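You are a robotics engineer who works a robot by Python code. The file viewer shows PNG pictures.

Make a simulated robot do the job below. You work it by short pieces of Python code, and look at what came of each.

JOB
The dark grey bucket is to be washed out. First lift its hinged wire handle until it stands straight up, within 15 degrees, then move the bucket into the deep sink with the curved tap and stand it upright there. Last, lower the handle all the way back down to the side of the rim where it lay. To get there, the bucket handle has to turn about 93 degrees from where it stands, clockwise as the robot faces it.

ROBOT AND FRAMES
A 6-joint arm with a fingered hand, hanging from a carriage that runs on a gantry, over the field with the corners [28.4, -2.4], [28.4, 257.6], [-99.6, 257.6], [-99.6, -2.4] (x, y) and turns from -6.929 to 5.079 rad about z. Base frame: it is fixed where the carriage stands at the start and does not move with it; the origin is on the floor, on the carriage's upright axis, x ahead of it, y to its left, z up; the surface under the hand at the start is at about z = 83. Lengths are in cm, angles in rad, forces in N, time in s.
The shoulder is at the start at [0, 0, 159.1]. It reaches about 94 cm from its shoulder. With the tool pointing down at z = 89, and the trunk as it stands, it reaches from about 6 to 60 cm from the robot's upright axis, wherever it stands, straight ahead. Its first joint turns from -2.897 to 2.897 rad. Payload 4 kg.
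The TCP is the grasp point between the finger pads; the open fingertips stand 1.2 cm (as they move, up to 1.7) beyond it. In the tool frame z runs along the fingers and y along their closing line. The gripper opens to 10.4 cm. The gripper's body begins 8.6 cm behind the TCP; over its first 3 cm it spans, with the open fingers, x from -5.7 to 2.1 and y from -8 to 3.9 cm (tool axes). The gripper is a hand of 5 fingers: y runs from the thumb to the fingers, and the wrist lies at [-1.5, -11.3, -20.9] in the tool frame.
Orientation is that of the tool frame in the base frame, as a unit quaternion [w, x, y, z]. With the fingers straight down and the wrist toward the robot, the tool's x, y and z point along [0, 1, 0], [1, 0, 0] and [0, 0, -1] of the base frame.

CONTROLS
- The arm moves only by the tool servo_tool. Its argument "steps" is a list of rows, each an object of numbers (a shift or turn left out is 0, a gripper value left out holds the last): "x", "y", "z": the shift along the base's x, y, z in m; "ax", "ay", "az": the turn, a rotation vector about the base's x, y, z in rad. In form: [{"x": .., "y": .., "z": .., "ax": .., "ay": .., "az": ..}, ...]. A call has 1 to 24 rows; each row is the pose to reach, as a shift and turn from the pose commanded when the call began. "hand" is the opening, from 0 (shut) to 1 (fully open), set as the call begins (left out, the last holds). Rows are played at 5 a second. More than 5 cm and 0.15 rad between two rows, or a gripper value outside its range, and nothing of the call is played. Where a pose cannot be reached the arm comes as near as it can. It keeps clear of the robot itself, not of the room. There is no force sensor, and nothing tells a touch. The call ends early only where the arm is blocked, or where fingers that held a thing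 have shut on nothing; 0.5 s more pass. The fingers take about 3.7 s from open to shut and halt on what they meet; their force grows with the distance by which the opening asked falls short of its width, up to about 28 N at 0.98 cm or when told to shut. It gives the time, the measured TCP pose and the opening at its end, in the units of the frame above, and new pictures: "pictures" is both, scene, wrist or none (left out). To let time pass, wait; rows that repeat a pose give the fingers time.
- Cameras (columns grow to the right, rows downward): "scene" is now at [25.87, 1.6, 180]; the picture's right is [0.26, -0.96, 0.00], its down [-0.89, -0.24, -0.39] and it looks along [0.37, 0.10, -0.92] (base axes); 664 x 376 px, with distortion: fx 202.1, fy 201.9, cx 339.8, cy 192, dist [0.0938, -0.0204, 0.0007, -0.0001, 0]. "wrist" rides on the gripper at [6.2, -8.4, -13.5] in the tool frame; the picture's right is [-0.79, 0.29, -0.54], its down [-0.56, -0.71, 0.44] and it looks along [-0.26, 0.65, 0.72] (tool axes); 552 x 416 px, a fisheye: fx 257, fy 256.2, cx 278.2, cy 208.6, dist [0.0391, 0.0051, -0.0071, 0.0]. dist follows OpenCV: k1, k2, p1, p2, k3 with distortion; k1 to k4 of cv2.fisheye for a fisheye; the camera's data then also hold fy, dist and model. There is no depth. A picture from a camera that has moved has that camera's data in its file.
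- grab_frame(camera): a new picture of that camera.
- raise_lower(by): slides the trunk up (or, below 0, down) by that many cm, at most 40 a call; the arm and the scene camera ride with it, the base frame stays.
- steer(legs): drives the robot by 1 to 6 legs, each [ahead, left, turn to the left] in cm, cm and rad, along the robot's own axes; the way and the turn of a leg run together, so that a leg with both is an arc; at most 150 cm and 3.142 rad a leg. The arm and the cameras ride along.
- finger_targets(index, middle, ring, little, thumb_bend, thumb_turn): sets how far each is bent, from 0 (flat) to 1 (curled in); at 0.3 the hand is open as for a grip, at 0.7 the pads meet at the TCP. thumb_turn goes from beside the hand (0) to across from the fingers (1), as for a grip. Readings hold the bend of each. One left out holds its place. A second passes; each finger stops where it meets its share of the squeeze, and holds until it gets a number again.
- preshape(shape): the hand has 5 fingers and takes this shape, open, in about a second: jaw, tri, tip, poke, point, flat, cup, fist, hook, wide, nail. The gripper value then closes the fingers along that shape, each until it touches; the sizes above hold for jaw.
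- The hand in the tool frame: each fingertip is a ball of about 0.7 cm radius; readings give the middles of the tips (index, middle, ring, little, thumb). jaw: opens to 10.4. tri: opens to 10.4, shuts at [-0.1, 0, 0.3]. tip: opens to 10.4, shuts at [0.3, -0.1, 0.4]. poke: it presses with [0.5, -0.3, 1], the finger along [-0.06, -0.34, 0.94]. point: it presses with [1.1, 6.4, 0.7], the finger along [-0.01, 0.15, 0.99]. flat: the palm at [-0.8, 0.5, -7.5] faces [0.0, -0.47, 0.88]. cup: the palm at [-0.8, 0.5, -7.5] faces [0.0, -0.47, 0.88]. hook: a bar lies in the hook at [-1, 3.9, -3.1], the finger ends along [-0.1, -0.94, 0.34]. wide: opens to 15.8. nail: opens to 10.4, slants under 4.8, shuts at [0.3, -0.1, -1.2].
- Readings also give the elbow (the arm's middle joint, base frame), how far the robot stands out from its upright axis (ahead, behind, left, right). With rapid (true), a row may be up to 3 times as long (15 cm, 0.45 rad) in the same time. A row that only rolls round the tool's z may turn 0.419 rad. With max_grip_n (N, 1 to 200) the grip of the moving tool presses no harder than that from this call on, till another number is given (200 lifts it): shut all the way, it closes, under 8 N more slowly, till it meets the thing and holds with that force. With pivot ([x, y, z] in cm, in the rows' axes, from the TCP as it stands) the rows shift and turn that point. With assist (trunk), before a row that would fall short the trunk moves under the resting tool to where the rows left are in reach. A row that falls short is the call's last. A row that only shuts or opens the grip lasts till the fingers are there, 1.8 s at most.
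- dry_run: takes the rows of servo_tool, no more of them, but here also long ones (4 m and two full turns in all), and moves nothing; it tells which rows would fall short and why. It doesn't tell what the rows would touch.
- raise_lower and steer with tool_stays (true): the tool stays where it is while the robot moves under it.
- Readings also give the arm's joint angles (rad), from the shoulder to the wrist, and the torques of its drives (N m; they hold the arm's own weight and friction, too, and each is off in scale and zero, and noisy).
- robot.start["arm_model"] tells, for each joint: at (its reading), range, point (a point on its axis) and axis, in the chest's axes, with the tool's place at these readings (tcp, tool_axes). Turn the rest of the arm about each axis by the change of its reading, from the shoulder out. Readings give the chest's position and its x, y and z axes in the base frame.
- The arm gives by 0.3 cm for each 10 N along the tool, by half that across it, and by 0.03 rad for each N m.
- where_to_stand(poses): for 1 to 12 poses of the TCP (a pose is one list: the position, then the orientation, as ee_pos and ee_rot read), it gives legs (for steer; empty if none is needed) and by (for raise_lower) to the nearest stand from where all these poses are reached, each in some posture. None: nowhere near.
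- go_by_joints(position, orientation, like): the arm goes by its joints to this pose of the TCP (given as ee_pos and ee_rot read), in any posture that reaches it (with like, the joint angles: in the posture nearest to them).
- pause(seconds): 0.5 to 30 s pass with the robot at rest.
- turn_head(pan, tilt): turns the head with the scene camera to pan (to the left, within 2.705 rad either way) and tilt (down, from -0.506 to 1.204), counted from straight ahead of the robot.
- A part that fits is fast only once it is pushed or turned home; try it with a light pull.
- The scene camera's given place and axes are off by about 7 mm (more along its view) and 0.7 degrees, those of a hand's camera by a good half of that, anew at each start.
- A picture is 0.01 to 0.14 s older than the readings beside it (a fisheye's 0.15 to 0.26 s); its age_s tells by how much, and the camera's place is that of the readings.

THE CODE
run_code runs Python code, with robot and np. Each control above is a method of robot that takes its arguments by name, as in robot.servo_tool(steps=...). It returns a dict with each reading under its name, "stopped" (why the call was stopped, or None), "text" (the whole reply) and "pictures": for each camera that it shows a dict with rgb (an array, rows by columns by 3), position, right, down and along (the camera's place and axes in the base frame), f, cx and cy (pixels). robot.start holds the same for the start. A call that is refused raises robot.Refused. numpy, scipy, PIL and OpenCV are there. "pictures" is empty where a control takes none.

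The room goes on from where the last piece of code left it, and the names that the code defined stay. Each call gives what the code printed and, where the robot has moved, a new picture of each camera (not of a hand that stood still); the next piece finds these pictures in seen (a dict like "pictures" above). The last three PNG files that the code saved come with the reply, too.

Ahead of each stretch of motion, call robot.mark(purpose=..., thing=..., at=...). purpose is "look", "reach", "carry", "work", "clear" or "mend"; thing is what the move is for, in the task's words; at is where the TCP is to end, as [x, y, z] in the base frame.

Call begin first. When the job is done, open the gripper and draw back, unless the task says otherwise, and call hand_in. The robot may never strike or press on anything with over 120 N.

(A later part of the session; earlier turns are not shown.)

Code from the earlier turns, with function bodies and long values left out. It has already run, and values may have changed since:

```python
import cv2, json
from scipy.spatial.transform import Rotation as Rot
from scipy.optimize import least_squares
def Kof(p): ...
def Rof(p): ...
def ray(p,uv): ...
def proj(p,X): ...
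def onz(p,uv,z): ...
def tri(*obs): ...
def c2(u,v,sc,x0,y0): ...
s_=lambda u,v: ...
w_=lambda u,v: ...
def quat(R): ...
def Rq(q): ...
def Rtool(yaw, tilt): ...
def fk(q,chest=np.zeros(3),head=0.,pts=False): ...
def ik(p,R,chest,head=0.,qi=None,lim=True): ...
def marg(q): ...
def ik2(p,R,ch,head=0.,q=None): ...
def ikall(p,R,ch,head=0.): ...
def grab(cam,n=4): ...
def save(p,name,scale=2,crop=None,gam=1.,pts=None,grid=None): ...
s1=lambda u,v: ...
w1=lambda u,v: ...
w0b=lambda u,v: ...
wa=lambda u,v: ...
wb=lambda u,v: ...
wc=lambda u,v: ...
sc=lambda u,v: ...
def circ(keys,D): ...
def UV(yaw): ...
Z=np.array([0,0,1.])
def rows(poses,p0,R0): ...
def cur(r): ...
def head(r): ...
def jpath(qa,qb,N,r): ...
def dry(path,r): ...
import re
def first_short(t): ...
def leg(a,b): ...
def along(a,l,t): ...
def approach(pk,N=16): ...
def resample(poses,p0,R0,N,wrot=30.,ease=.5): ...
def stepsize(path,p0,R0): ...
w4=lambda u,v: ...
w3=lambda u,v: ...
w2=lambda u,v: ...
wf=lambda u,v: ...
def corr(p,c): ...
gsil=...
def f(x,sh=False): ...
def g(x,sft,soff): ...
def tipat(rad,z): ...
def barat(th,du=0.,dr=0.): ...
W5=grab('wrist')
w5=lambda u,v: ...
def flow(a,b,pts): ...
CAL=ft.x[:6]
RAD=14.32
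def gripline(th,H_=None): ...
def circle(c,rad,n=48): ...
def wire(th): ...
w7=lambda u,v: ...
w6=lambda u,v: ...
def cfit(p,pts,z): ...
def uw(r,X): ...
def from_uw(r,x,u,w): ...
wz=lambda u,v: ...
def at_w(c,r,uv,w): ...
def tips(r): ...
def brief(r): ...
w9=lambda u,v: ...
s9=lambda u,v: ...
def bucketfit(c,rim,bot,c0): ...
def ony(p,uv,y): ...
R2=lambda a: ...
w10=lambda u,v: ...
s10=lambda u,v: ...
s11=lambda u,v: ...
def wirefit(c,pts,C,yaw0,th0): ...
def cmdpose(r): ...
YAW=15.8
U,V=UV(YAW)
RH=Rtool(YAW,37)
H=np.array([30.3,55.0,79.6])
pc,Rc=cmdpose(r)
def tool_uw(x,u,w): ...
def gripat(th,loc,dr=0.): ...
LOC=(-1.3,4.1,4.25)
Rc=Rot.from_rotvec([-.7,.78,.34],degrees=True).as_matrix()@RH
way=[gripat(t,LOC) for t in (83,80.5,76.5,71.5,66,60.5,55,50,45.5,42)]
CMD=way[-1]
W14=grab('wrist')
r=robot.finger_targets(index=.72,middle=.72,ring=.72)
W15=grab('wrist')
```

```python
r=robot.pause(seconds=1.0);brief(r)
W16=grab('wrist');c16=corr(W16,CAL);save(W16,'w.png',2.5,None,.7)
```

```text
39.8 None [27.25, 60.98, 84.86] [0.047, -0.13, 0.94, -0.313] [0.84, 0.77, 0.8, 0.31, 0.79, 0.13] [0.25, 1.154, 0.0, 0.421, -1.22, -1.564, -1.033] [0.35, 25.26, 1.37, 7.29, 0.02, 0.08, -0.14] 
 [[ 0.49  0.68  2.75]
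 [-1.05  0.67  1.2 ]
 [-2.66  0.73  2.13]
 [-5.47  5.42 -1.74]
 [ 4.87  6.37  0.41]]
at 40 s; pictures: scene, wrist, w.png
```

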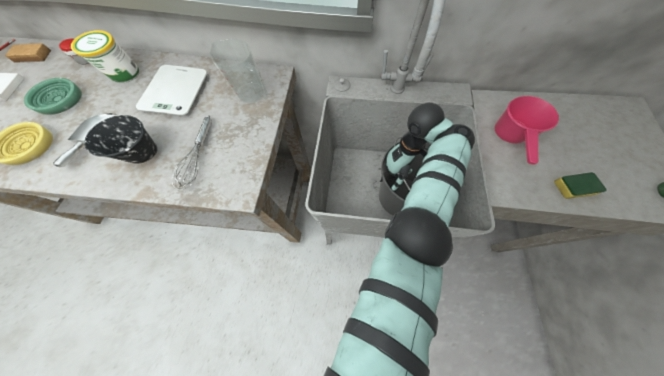

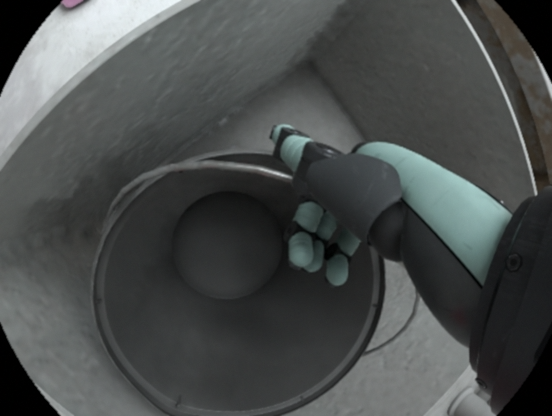

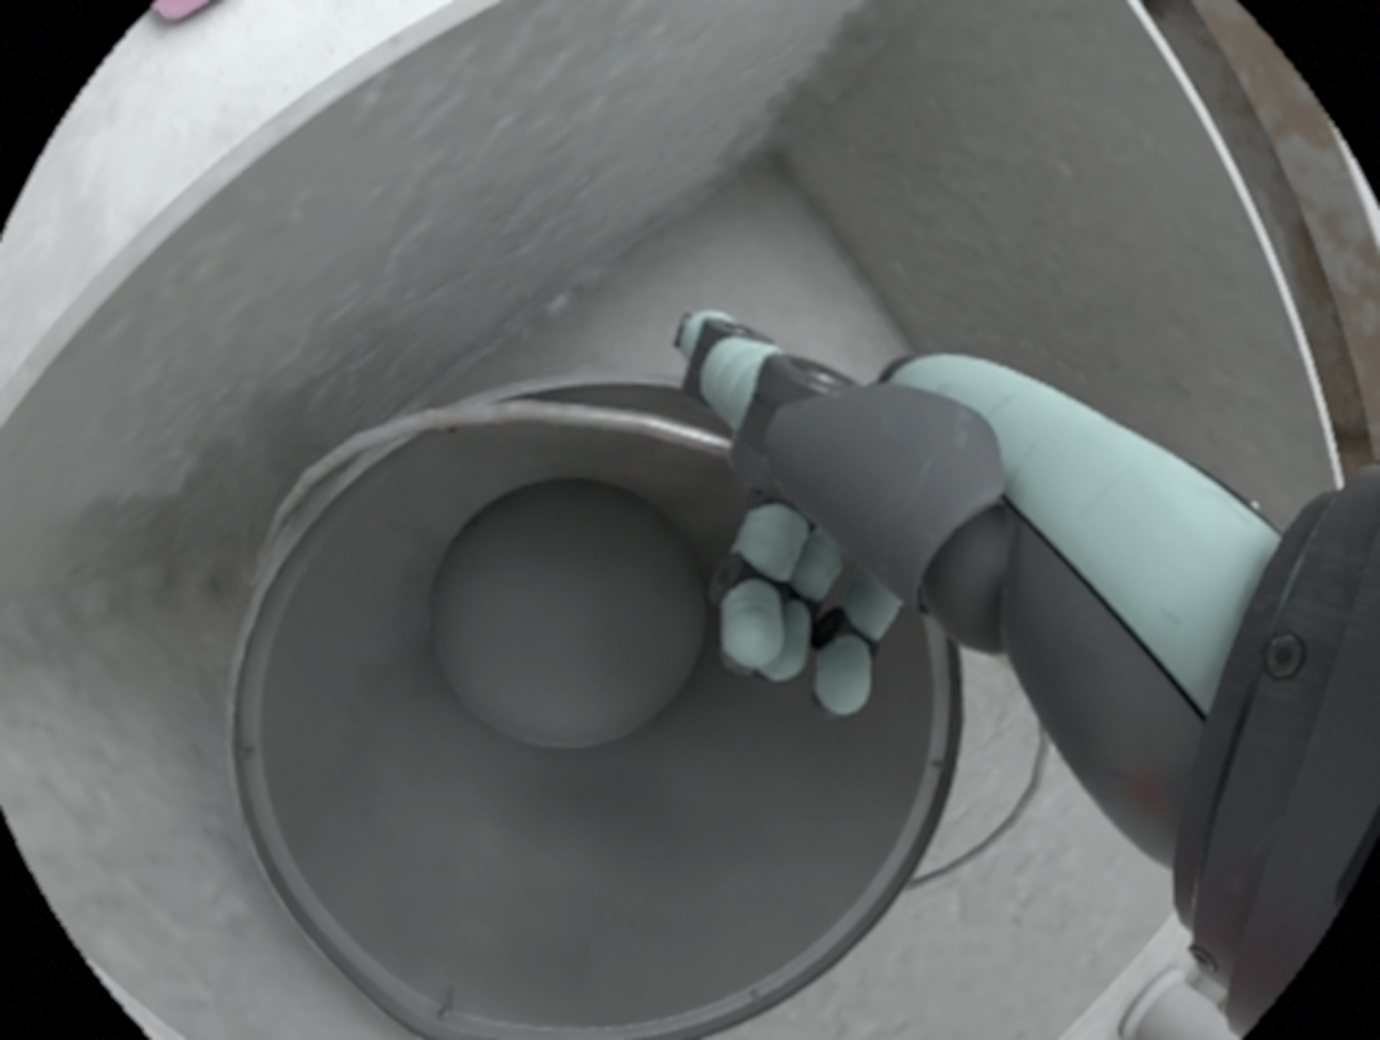

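```python
B16=bucketfit(c16,[w10(*q) for q in [(620,383),(530,391),(370,470),(290,590),(262,730),(310,900),(600,1027),(750,987),(880,885),(932,740)]],[w10(*q) for q in [(570,478),(470,520),(432,610),(475,712),(568,747),(665,708),(705,612),(668,522)]],[30,56,81]);print(B16,uw(r,B16[0]))
tk=onz(c16,[w10(445,1010),w10(756,995),w10(246,750),w10(938,763)],B16[0][2])-B16[0];print(np.degrees(np.arctan2(tk[:,1],tk[:,0])))
print(wirefit(c16,[w10(*q) for q in [(275,520),(340,452),(470,410),(600,417),(720,445),(930,880),(1000,835),(1040,760)]],B16[0],16,40))
p,R=CMD
way=[(p+u*U+z*Z,R) for u,z in ((.5,0),(1.3,-.1),(2.1,-.35),(2.8,-.8),(3.3,-1.25),(3.5,-1.5))]
print(robot.dry_run(steps=rows(way,*CMD))['text'])
more=[(p+u*U+z*Z,R) for u,z in ((5,-2.5),(6.5,-4),(8,-5.5),(8,-8),(8,-10),(11,-10),(13,-5),(13,5),(13,15))]
print(robot.dry_run(steps=rows(way+more,*CMD))['text'])
```

```text
(array([30.69, 56.16, 80.65]), array([-0.99,  1.32]), np.float64(0.3)) [[-1.96 -5.59 -4.21]]
[ -74.84  -17.17 -133.19   41.49]
(array([12.34, 47.28]), array([9.37, 0.37, 0.08, 1.08, 3.19, 6.36, 5.28, 5.17]))
every row is in reach
fingertips at the last pose, as now bent (base frame): [[25.7, 64.9, 86.1], [27.2, 65.2, 84.6], [28.6, 65.8, 85.6], [30.1, 71.0, 81.6], [20.0, 69.2, 83.8]]
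would fall short: row 13, 14, 15 (row 13: joint 4 at its end (1 is at the shoulder); short by 3.1 cm and 0.0 rad; the last pose is in reach with the trunk moved by 20.0 cm; with assist the robot looks for a place from which the rows are in reach)
fingertips at the last pose, as now bent (base frame): [[23.1, 74.0, 102.6], [24.6, 74.4, 101.1], [26.1, 74.9, 102.1], [27.5, 80.2, 98.1], [17.4, 78.4, 100.3]]
at 40 s; pictures: scene, wrist
```

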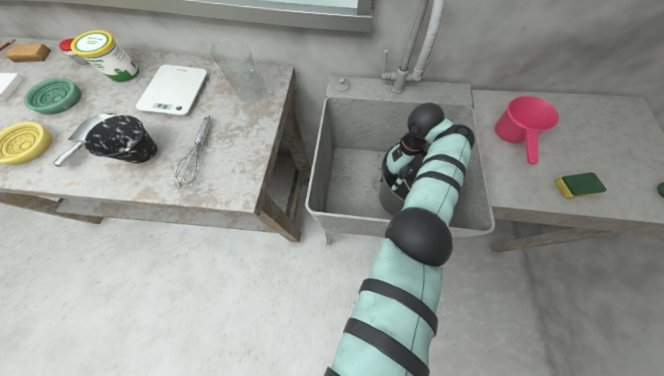

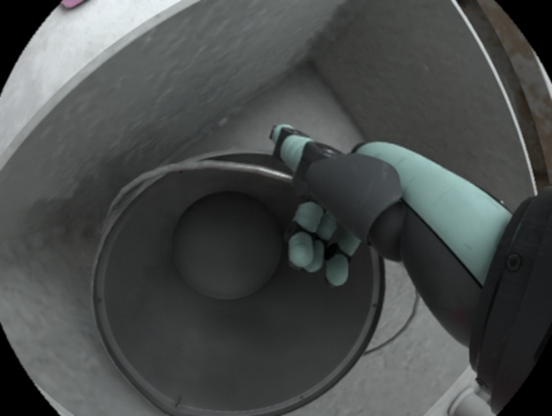

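```python
H=np.array([30.7,56.1,79.3]);YAW=15.;U,V=UV(YAW)
way=[(p+u*U+z*Z+.15*u*V,R) for u,z in ((.5,0),(1.3,-.05),(2.2,-.2),(3.1,-.5),(3.8,-.9),(4.3,-1.3),(4.5,-1.5))]
robot.mark(purpose="work",thing="bucket handle",at=list(map(float,way[-1][0])))
r=robot.servo_tool(steps=rows(way,*CMD));brief(r);CMD=way[-1];print(CMD[0])
W17=grab('wrist');c17=corr(W17,CAL);save(W17,'w.png',2.5,None,.7,proj(c17,gripline(45)+gripline(28)+circle([H[0],H[1],81.],13.08)))
```

```text
41.7 None [26.63, 65.45, 83.29] [0.047, -0.13, 0.94, -0.312] [0.73, 0.73, 0.73, 0.31, 0.79, 0.13] [0.188, 1.11, 0.0, 0.464, -1.388, -1.564, -0.806] [1.2, 25.64, 1.18, 6.95, 0.03, 0.11, -0.12] 
 [[ 0.59  0.19  0.04]
 [-1.    0.43 -0.13]
 [-2.63  0.4   0.33]
 [-5.47  5.42 -1.74]
 [ 4.87  6.37  0.41]]
[26.76 65.46 83.43]
at 42 s; pictures: scene, wrist, w.png
```

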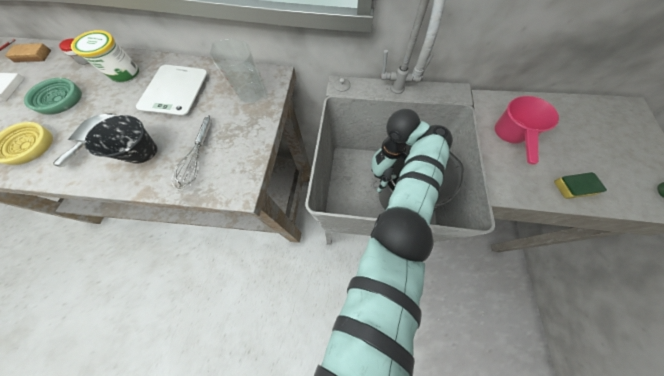

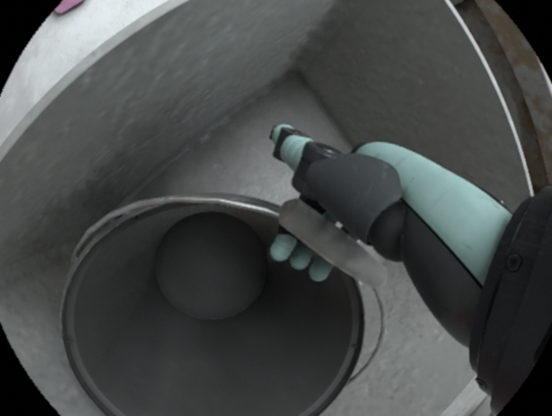

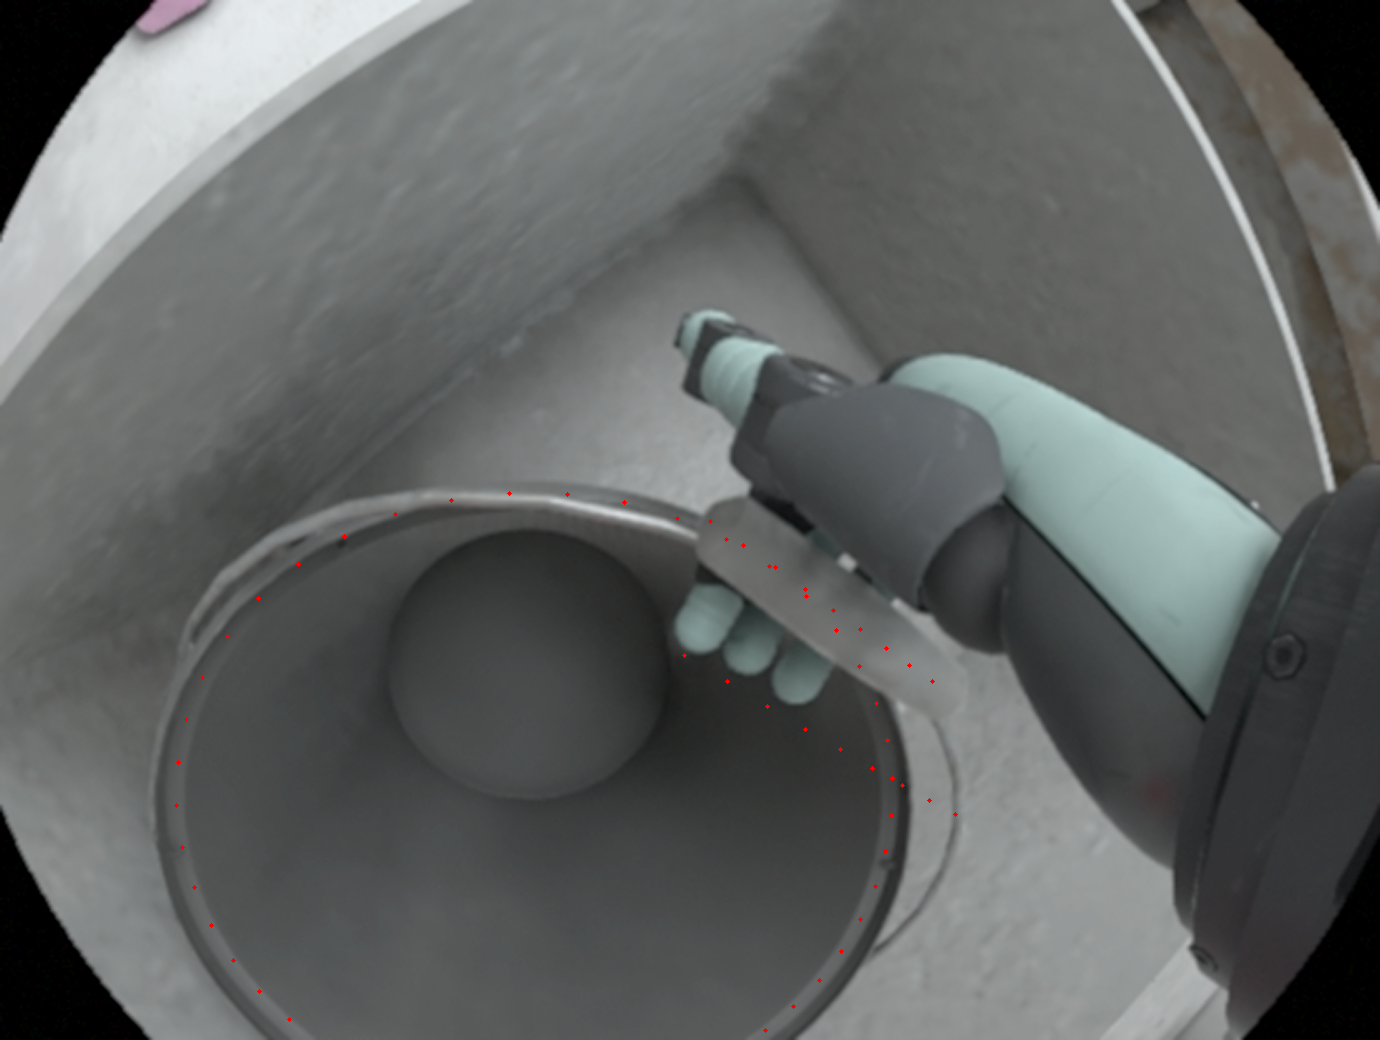

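```python
B17=bucketfit(c17,[w10(*q) for q in [(450,507),(345,540),(250,620),(195,730),(185,830),(230,960),(780,1020),(850,940),(882,830),(870,710)]],[w10(*q) for q in [(530,529),(430,570),(388,660),(430,762),(530,799),(625,760),(668,665),(630,575)]],[30,56,81]);print(B17)
TIP=tool_uw(-1.2,.3,.15)
way=[tipat(*x) for x in ((11.0,83.4),(11.9,83.15),(12.8,82.85),(13.6,82.45),(14.25,81.85),(14.7,81.0),(14.8,79.9),(14.75,78.7),(14.7,77.6),(14.7,76.7),(15.0,76.0),(15.9,75.6),(17.1,75.6),(18.,75.8))]
print(robot.dry_run(steps=rows(way,*CMD))['text'])
q=np.array(r['joint angles'])
for p_,R_ in way:
    q,e=ik(p_,R_,r['chest position'],head(r),q);print(p_,q,round(e,2))
```

```text
(array([30.91, 55.97, 80.82]), array([-0.63,  1.24]), np.float64(0.23))
every row is in reach
fingertips at the last pose, as now bent (base frame): [[24.4, 72.8, 75.5], [25.9, 73.6, 75.5], [27.4, 74.0, 76.0], [28.8, 79.6, 73.9], [18.6, 77.8, 76.0]]
[26.78 66.11 83.25] [ 0.18  1.11  0.    0.46 -1.38 -1.57 -0.8 ] 0.0
[26.55 66.98 83.  ] [ 0.17  1.1   0.    0.47 -1.42 -1.57 -0.75] 0.0
[26.31 67.85 82.7 ] [ 0.15  1.09  0.    0.48 -1.45 -1.57 -0.7 ] 0.0
[26.11 68.62 82.3 ] [ 0.14  1.08  0.    0.49 -1.47 -1.57 -0.68] 0.07
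[25.94 69.25 81.7 ] [ 0.13  1.06  0.    0.51 -1.47 -1.57 -0.67] 0.09
[25.82 69.68 80.85] [ 0.13  1.04  0.    0.53 -1.45 -1.57 -0.68] 0.0
[25.8  69.78 79.75] [ 0.12  1.01  0.    0.56 -1.39 -1.57 -0.74] 0.0
[25.81 69.73 78.55] [ 0.12  0.97  0.    0.6  -1.3  -1.57 -0.82] 0.0
[25.82 69.68 77.45] [ 0.12  0.94  0.    0.63 -1.21 -1.57 -0.91] 0.0
[25.82 69.68 76.55] [ 0.12  0.91  0.    0.66 -1.13 -1.57 -0.99] 0.0
[25.74 69.97 75.85] [ 0.11  0.89  0.    0.68 -1.08 -1.57 -1.03] 0.0
[25.51 70.84 75.45] [ 0.1   0.87  0.    0.7  -1.09 -1.57 -1.  ] 0.0
[25.2  72.   75.45] [ 0.08  0.87  0.    0.7  -1.16 -1.57 -0.92] 0.0
[24.97 72.87 75.65] [ 0.07  0.88  0.    0.69 -1.23 -1.57 -0.84] 0.0
at 42 s; pictures: scene, wrist
```

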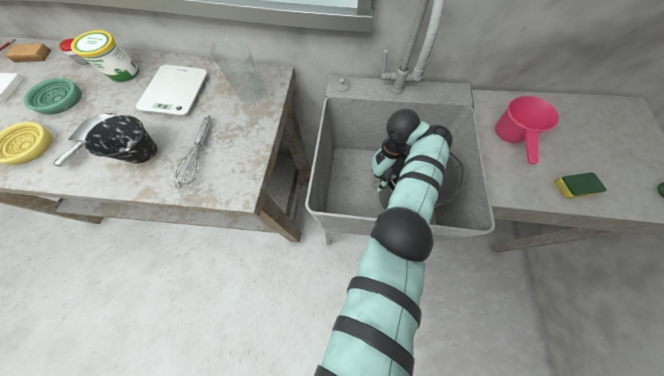

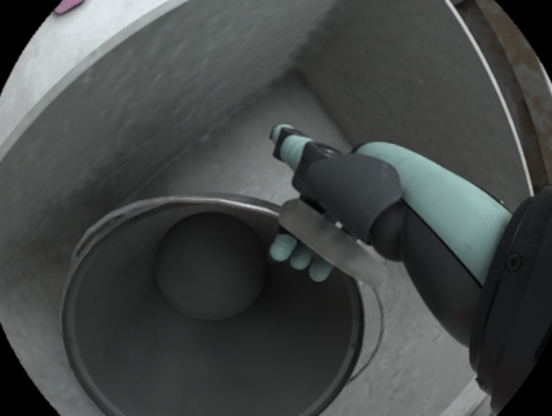

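```python
H=np.array([30.85,56.0,79.25])
way=[tipat(*x) for x in ((11.0,83.4),(11.9,83.1),(12.8,82.75),(13.55,82.35),(14.2,81.75),(14.6,80.9),(14.7,79.9),(14.65,78.8),(14.6,77.7),(14.6,76.7),(14.9,75.9),(15.8,75.5),(17.1,75.5),(18.,75.8))]
t=robot.dry_run(steps=rows(way,*CMD))['text'];print(t)
if t.startswith('every'):
    robot.mark(purpose="work",thing="bucket handle",at=list(map(float,way[-1][0])))
    r=robot.servo_tool(steps=rows(way,*CMD));brief(r);CMD=way[-1];print(CMD[0])
    W18=grab('wrist');c18=corr(W18,CAL);S18=grab('scene');save(W18,'w.png',2.5,None,.7,proj(c18,gripline(-3)+circle([H[0],H[1],80.95],13.08)));save(S18,'s.png',6,(340,90,500,250),.7)
```

```text
every row is in reach
fingertips at the last pose, as now bent (base frame): [[24.6, 72.7, 75.5], [26.0, 73.5, 75.5], [27.6, 73.9, 76.0], [28.9, 79.5, 73.9], [18.8, 77.7, 76.0]]
45.1 None [25.09, 72.66, 75.65] [0.048, -0.13, 0.94, -0.313] [0.72, 0.72, 0.72, 0.31, 0.79, 0.13] [0.077, 0.881, 0.0, 0.695, -1.232, -1.566, -0.85] [0.6, 23.21, 1.53, 6.95, 0.11, 0.15, -0.17] 
 [[ 0.6   0.15 -0.17]
 [-1.03  0.28 -0.12]
 [-2.62  0.37  0.03]
 [-5.47  5.42 -1.74]
 [ 4.87  6.37  0.41]]
[25.12 72.77 75.65]
at 45 s; pictures: scene, wrist, w.png, s.png
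```

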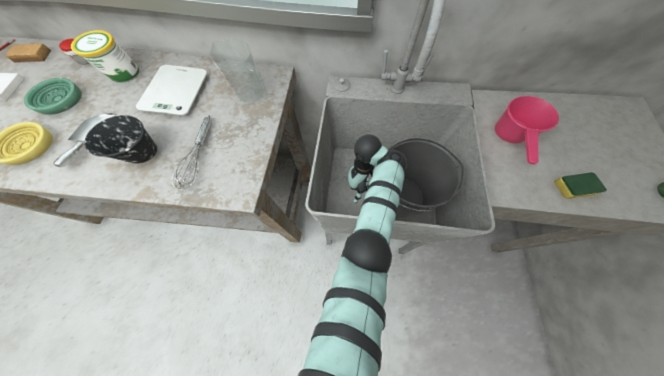

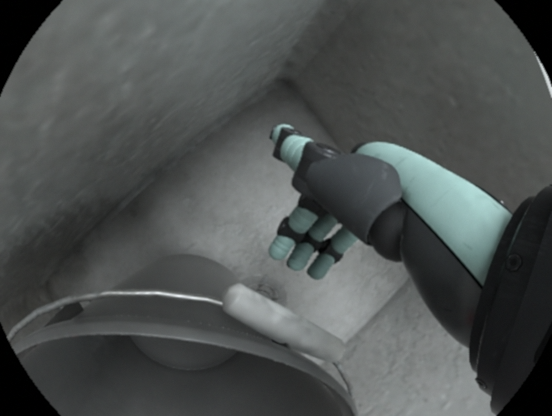

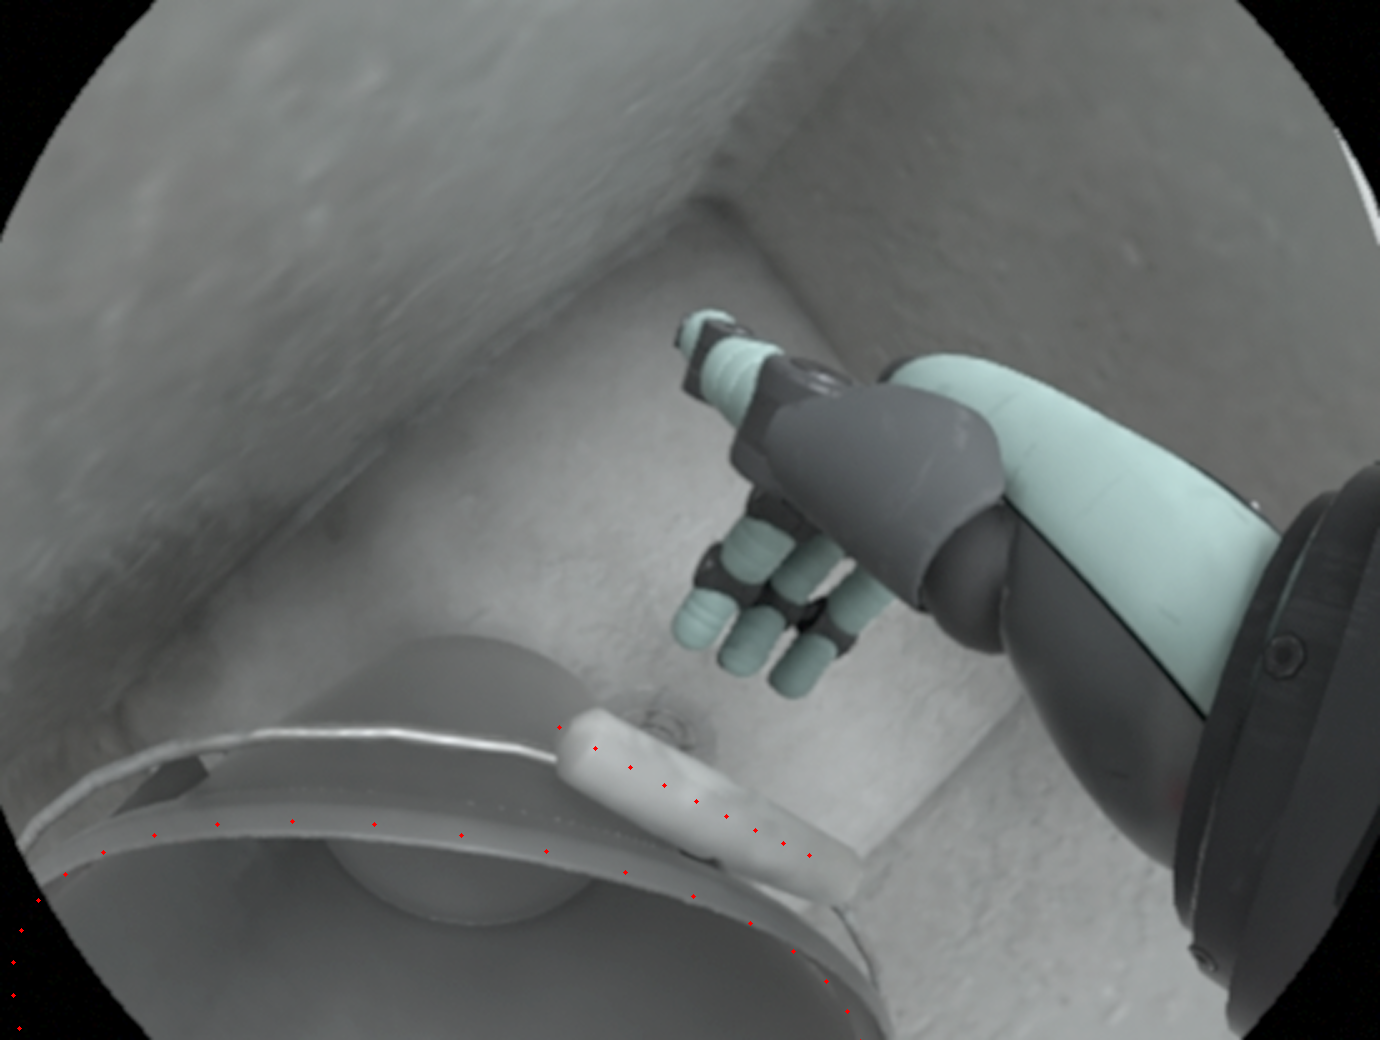

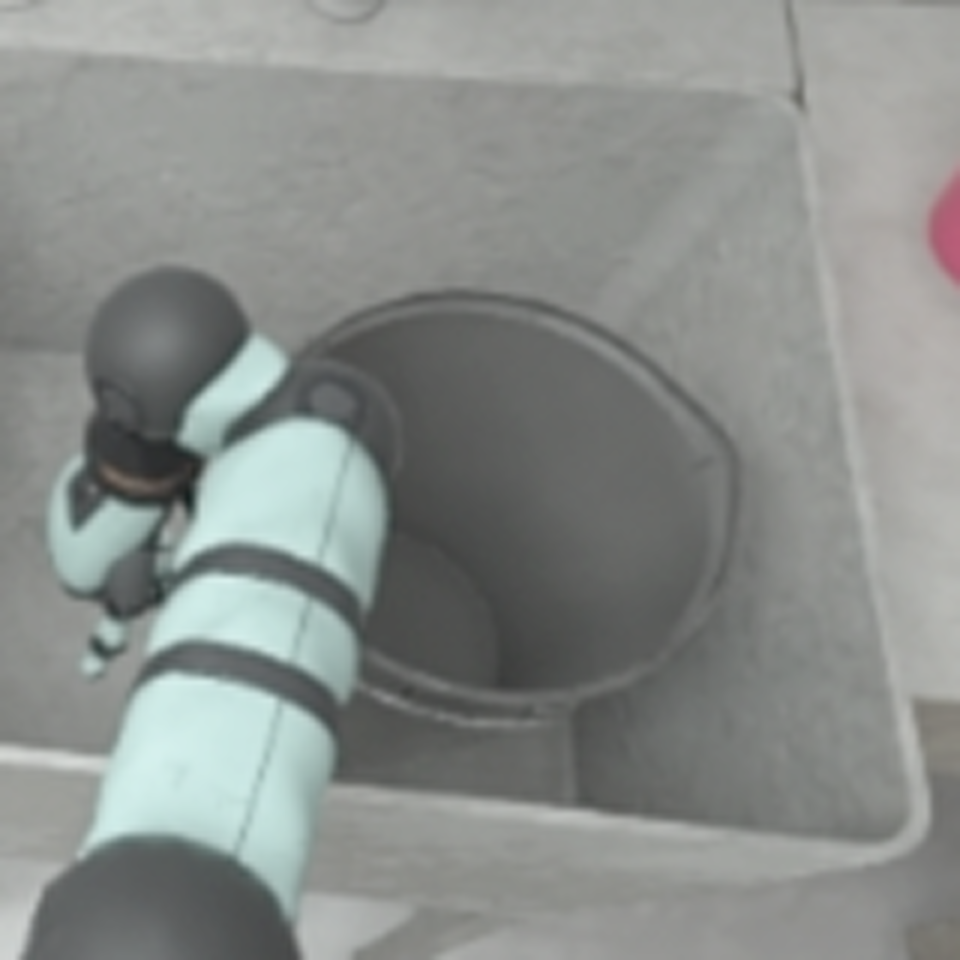

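```python
save(W18,'w.png',8,(200,265,370,400),.8)
save(W18,'w2.png',6,(0,265,230,400),.8)
save(W5,'w3.png',6,(0,215,230,350),.6)
```

```text
at 45 s; pictures: w.png, w2.png, w3.png
```

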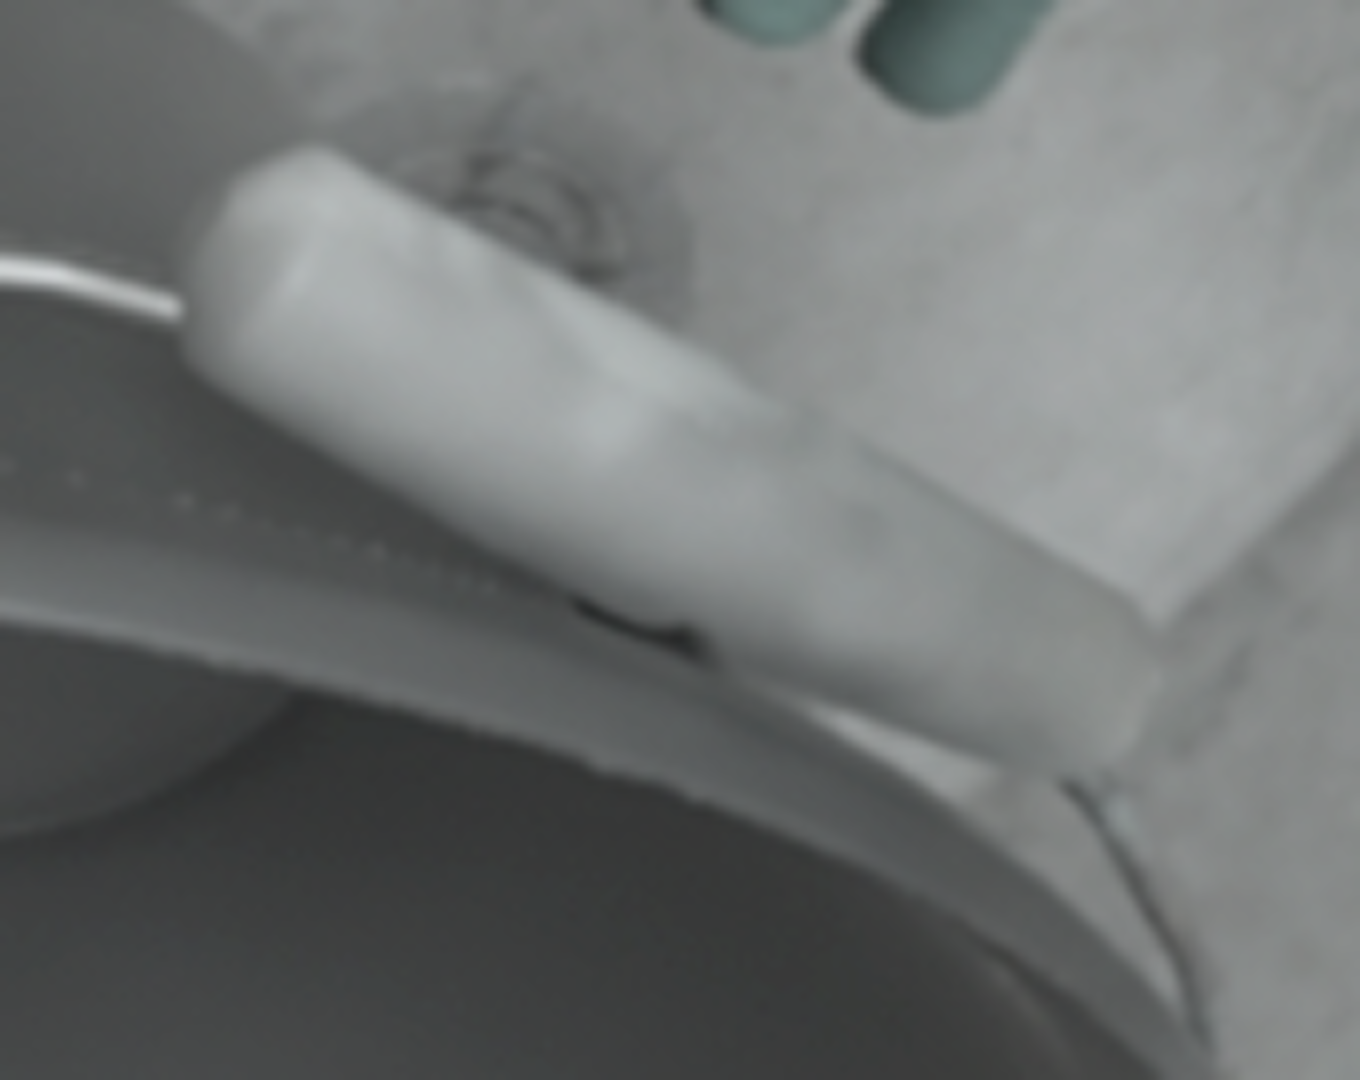

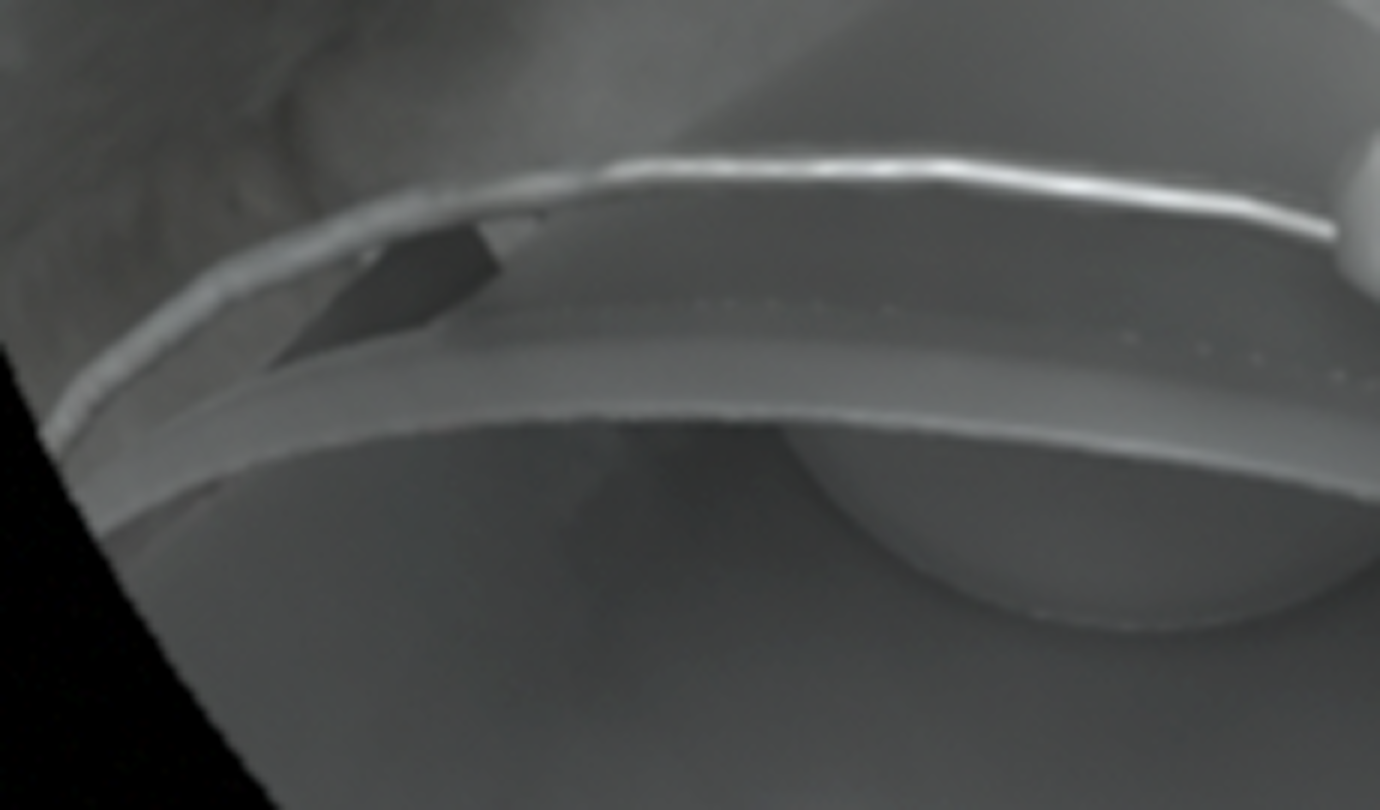

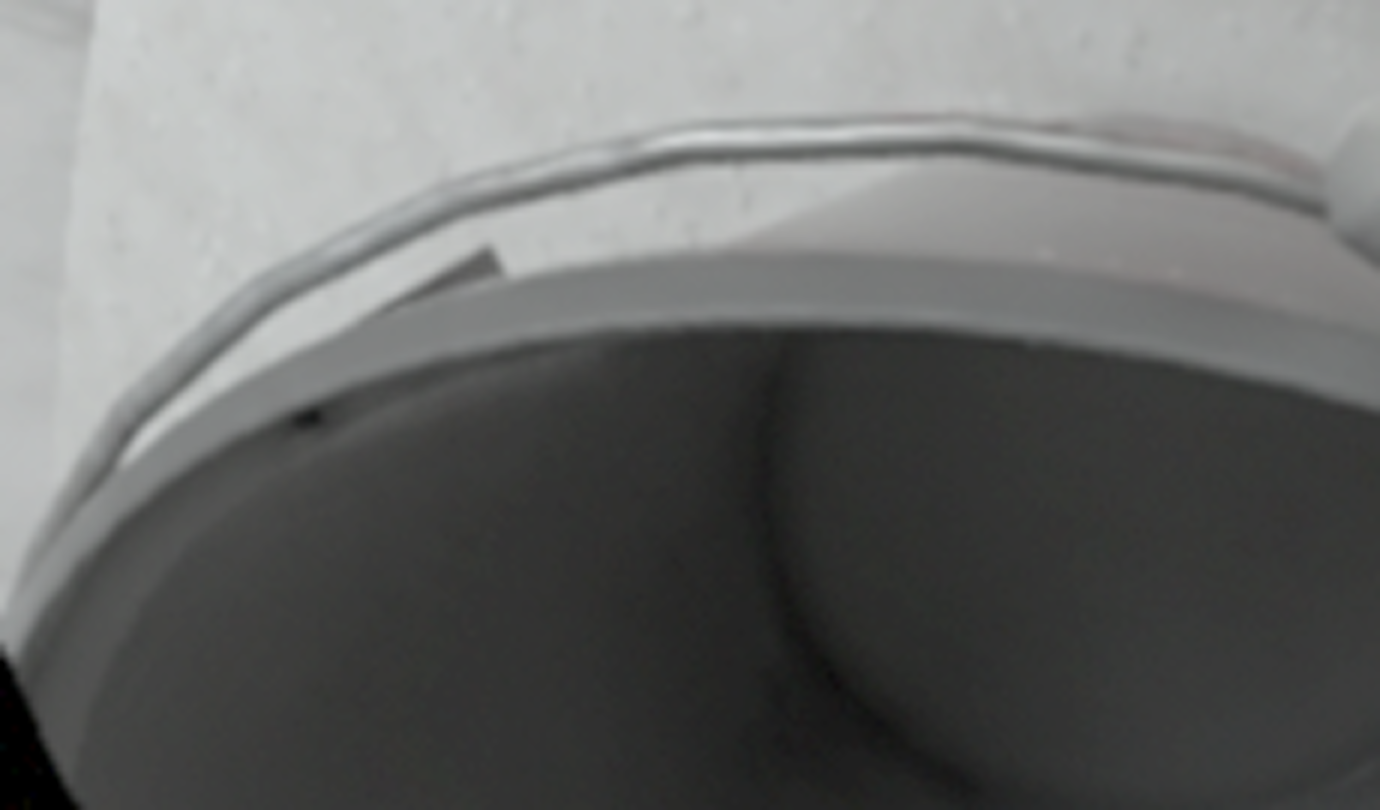

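```python
A5=lambda u,v:c2(u,v,6,0,215);A18=lambda u,v:c2(u,v,6,0,265);G18=lambda u,v:c2(u,v,8,200,265);c5=corr(W5,CAL)
k5=[A5(*q) for q in [(1245,187),(960,133),(690,140),(452,197),(262,295),(125,430)]];k18=[A18(*q) for q in [(1243,210),(945,170),(650,170),(412,205),(220,288),(82,400)]]
D5=dict(c=c5,rim=[A5(*q) for q in [(450,368),(600,337),(800,325),(1000,338),(1200,370),(1370,410)]]+[w5(330,718),w5(440,775)],sil=gsil['W4'],end=[(w5(148,462),-1)],far=w5(712,760),k=k5)
D18=dict(c=c18,rim=[A18(*q) for q in [(300,458),(450,428),(650,418),(850,427),(1100,452),(1370,502)]]+[G18(500,738),G18(720,812),G18(900,895)],sil=[G18(*q) for q in [(380,180),(620,315),(900,465),(1100,590),(250,410),(450,532),(870,725),(1000,765)]],end=[(G18(250,250),-1)],k=k18)
def e_one(D,C,yaw,th,KK):
    c=D['c'];u,v=UV(yaw);a=np.radians(th);d=np.cos(a)*u+np.sin(a)*Z;Hh=C-1.7*Z;gc=Hh+14.32*d
    e1=(np.hypot(*(onz(c,D['rim'],C[2])[:,:2]-C[:2]).T)-13.05)/.04
    n=np.cross(ray(c,D['sil']),v);n/=np.linalg.norm(n,axis=1,keepdims=True);e2=(np.abs(n@(gc-c['position']))-.93)/.04
    e3=np.concatenate([(proj(c,gc+s*3.93*v)-uv)/2 for uv,s in D['end']])
    e4=((proj(c,Hh+KK[:,:1]*v+KK[:,1:]*d)-D['k'])/[2,.8]).ravel()
    return np.r_[e1,e2,e3,e4]
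K0=np.array([[-14.3*np.sin(b),14.3*np.cos(b)] for b in np.radians([20,31,42,53,64,75])])
for z18 in (80.7,81.0,81.3):
    o=least_squares(lambda x:np.r_[e_one(D5,np.r_[x[:2],109.15],x[2],-3,x[7:].reshape(-1,2)),e_one(D18,np.r_[x[3:5],z18],x[5],x[6],x[7:].reshape(-1,2))],np.r_[52.2,-4.8,-15,30.85,56,15,-3,K0.ravel()],loss='soft_l1')
    print(z18,o.x[:7],round(o.cost,1))
```

```text
80.7 [ 52.29  -4.79 -14.9   31.15  55.76  14.09  -3.37] 51.4
81.0 [ 52.28  -4.8  -14.86  31.05  55.88  13.96  -3.1 ] 39.4
81.3 [ 52.26  -4.8  -14.7   30.95  56.    13.97  -2.75] 31.0
at 45 s; pictures: none, as the robot has not moved
```

```python
robot.mark(purpose="clear",thing="dark grey bucket",at=[25.1,72.7,108.7])
r=robot.raise_lower(by=33);r=robot.preshape(shape='jaw');brief(r);print(r['grip_width'])
W19=grab('wrist');S19=grab('scene');save(W19,'w.png',2,None,.8);save(S19,'s.png',4,(290,60,610,290),.9)
```

```text
50.6 None [25.03, 72.68, 108.62] [0.046, -0.129, 0.94, -0.312] [0.31, 0.32, 0.36, 0.31, 0.32, 0.94] [0.079, 0.88, 0.0, 0.695, -1.227, -1.564, -0.857] [0.36, 23.18, 1.38, 7.02, -0.01, 0.1, -0.11] 
 [[ 1.08  4.23 -3.69]
 [-1.03  4.22 -3.93]
 [-3.01  3.92 -3.19]
 [-5.47  5.42 -1.74]
 [ 0.7  -4.42  3.03]]
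9.85
at 51 s; pictures: scene, wrist, w.png, s.png
```

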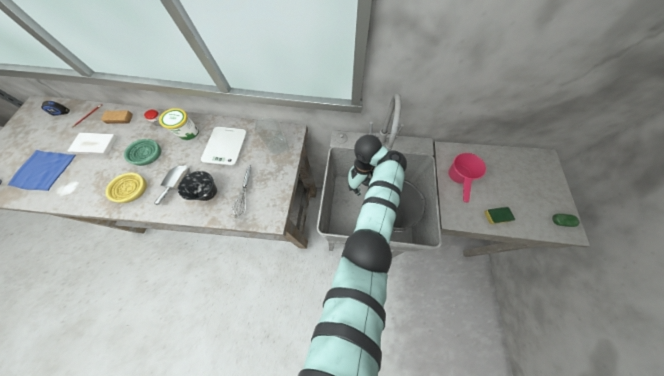

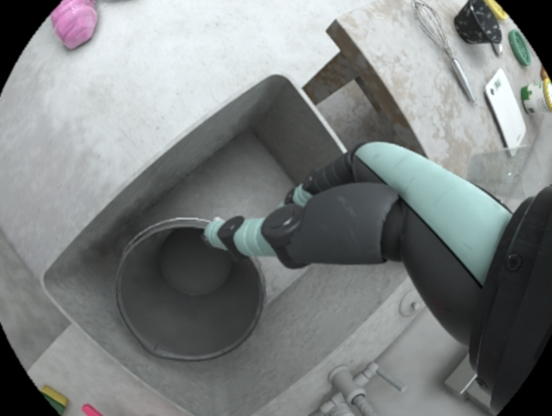

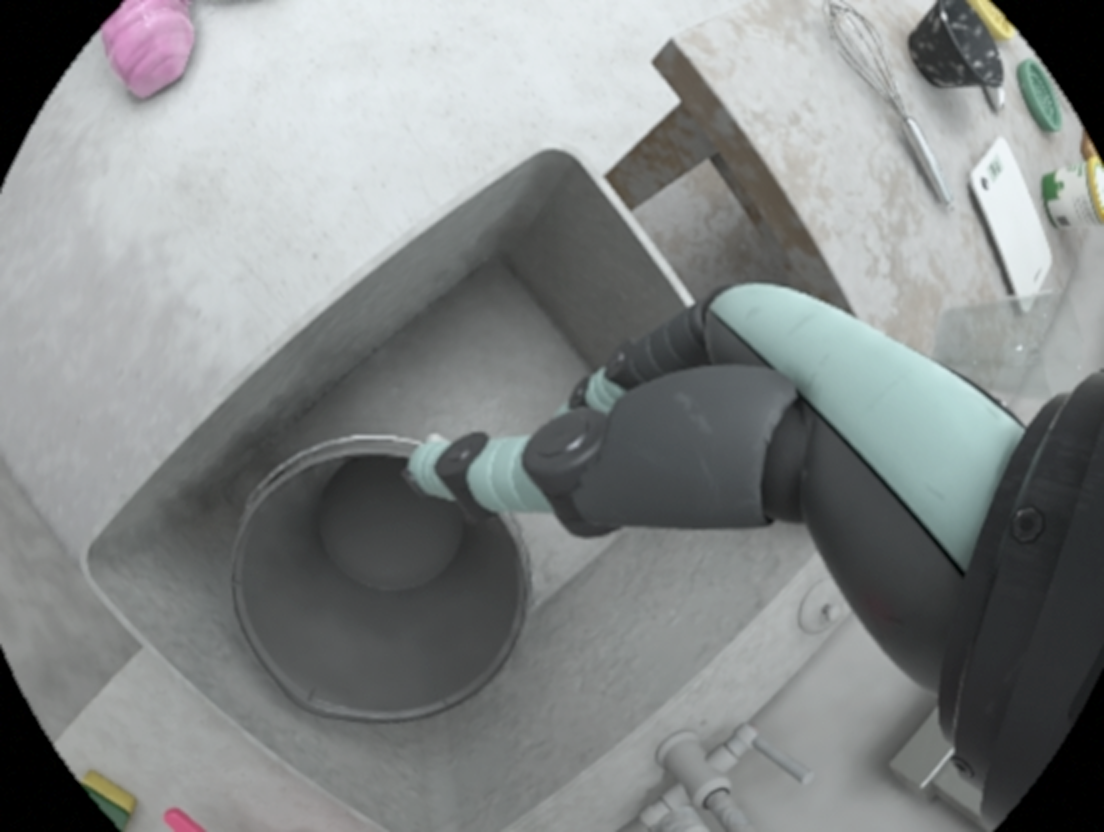

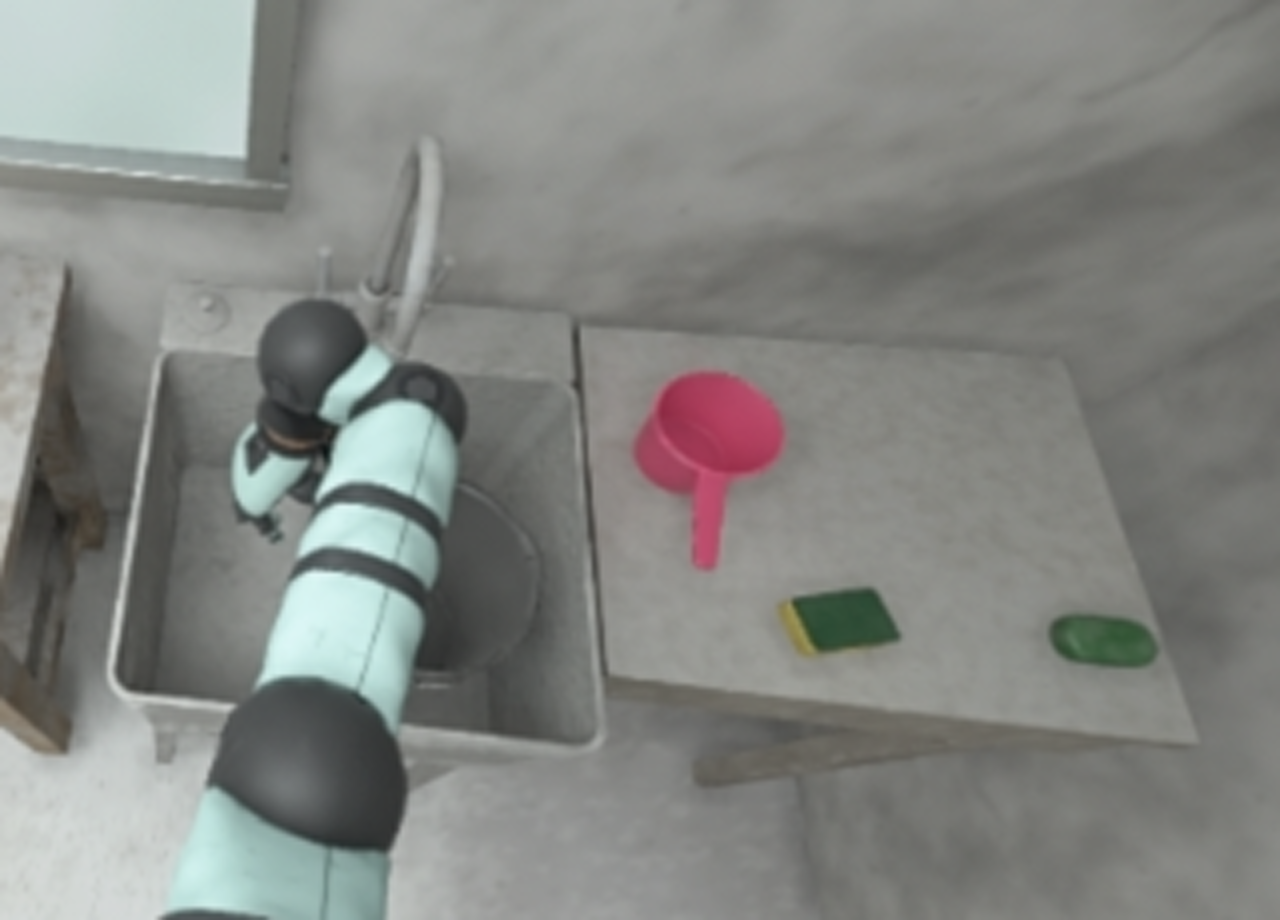

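Request:
hand_in()

```text
Handed in.
```

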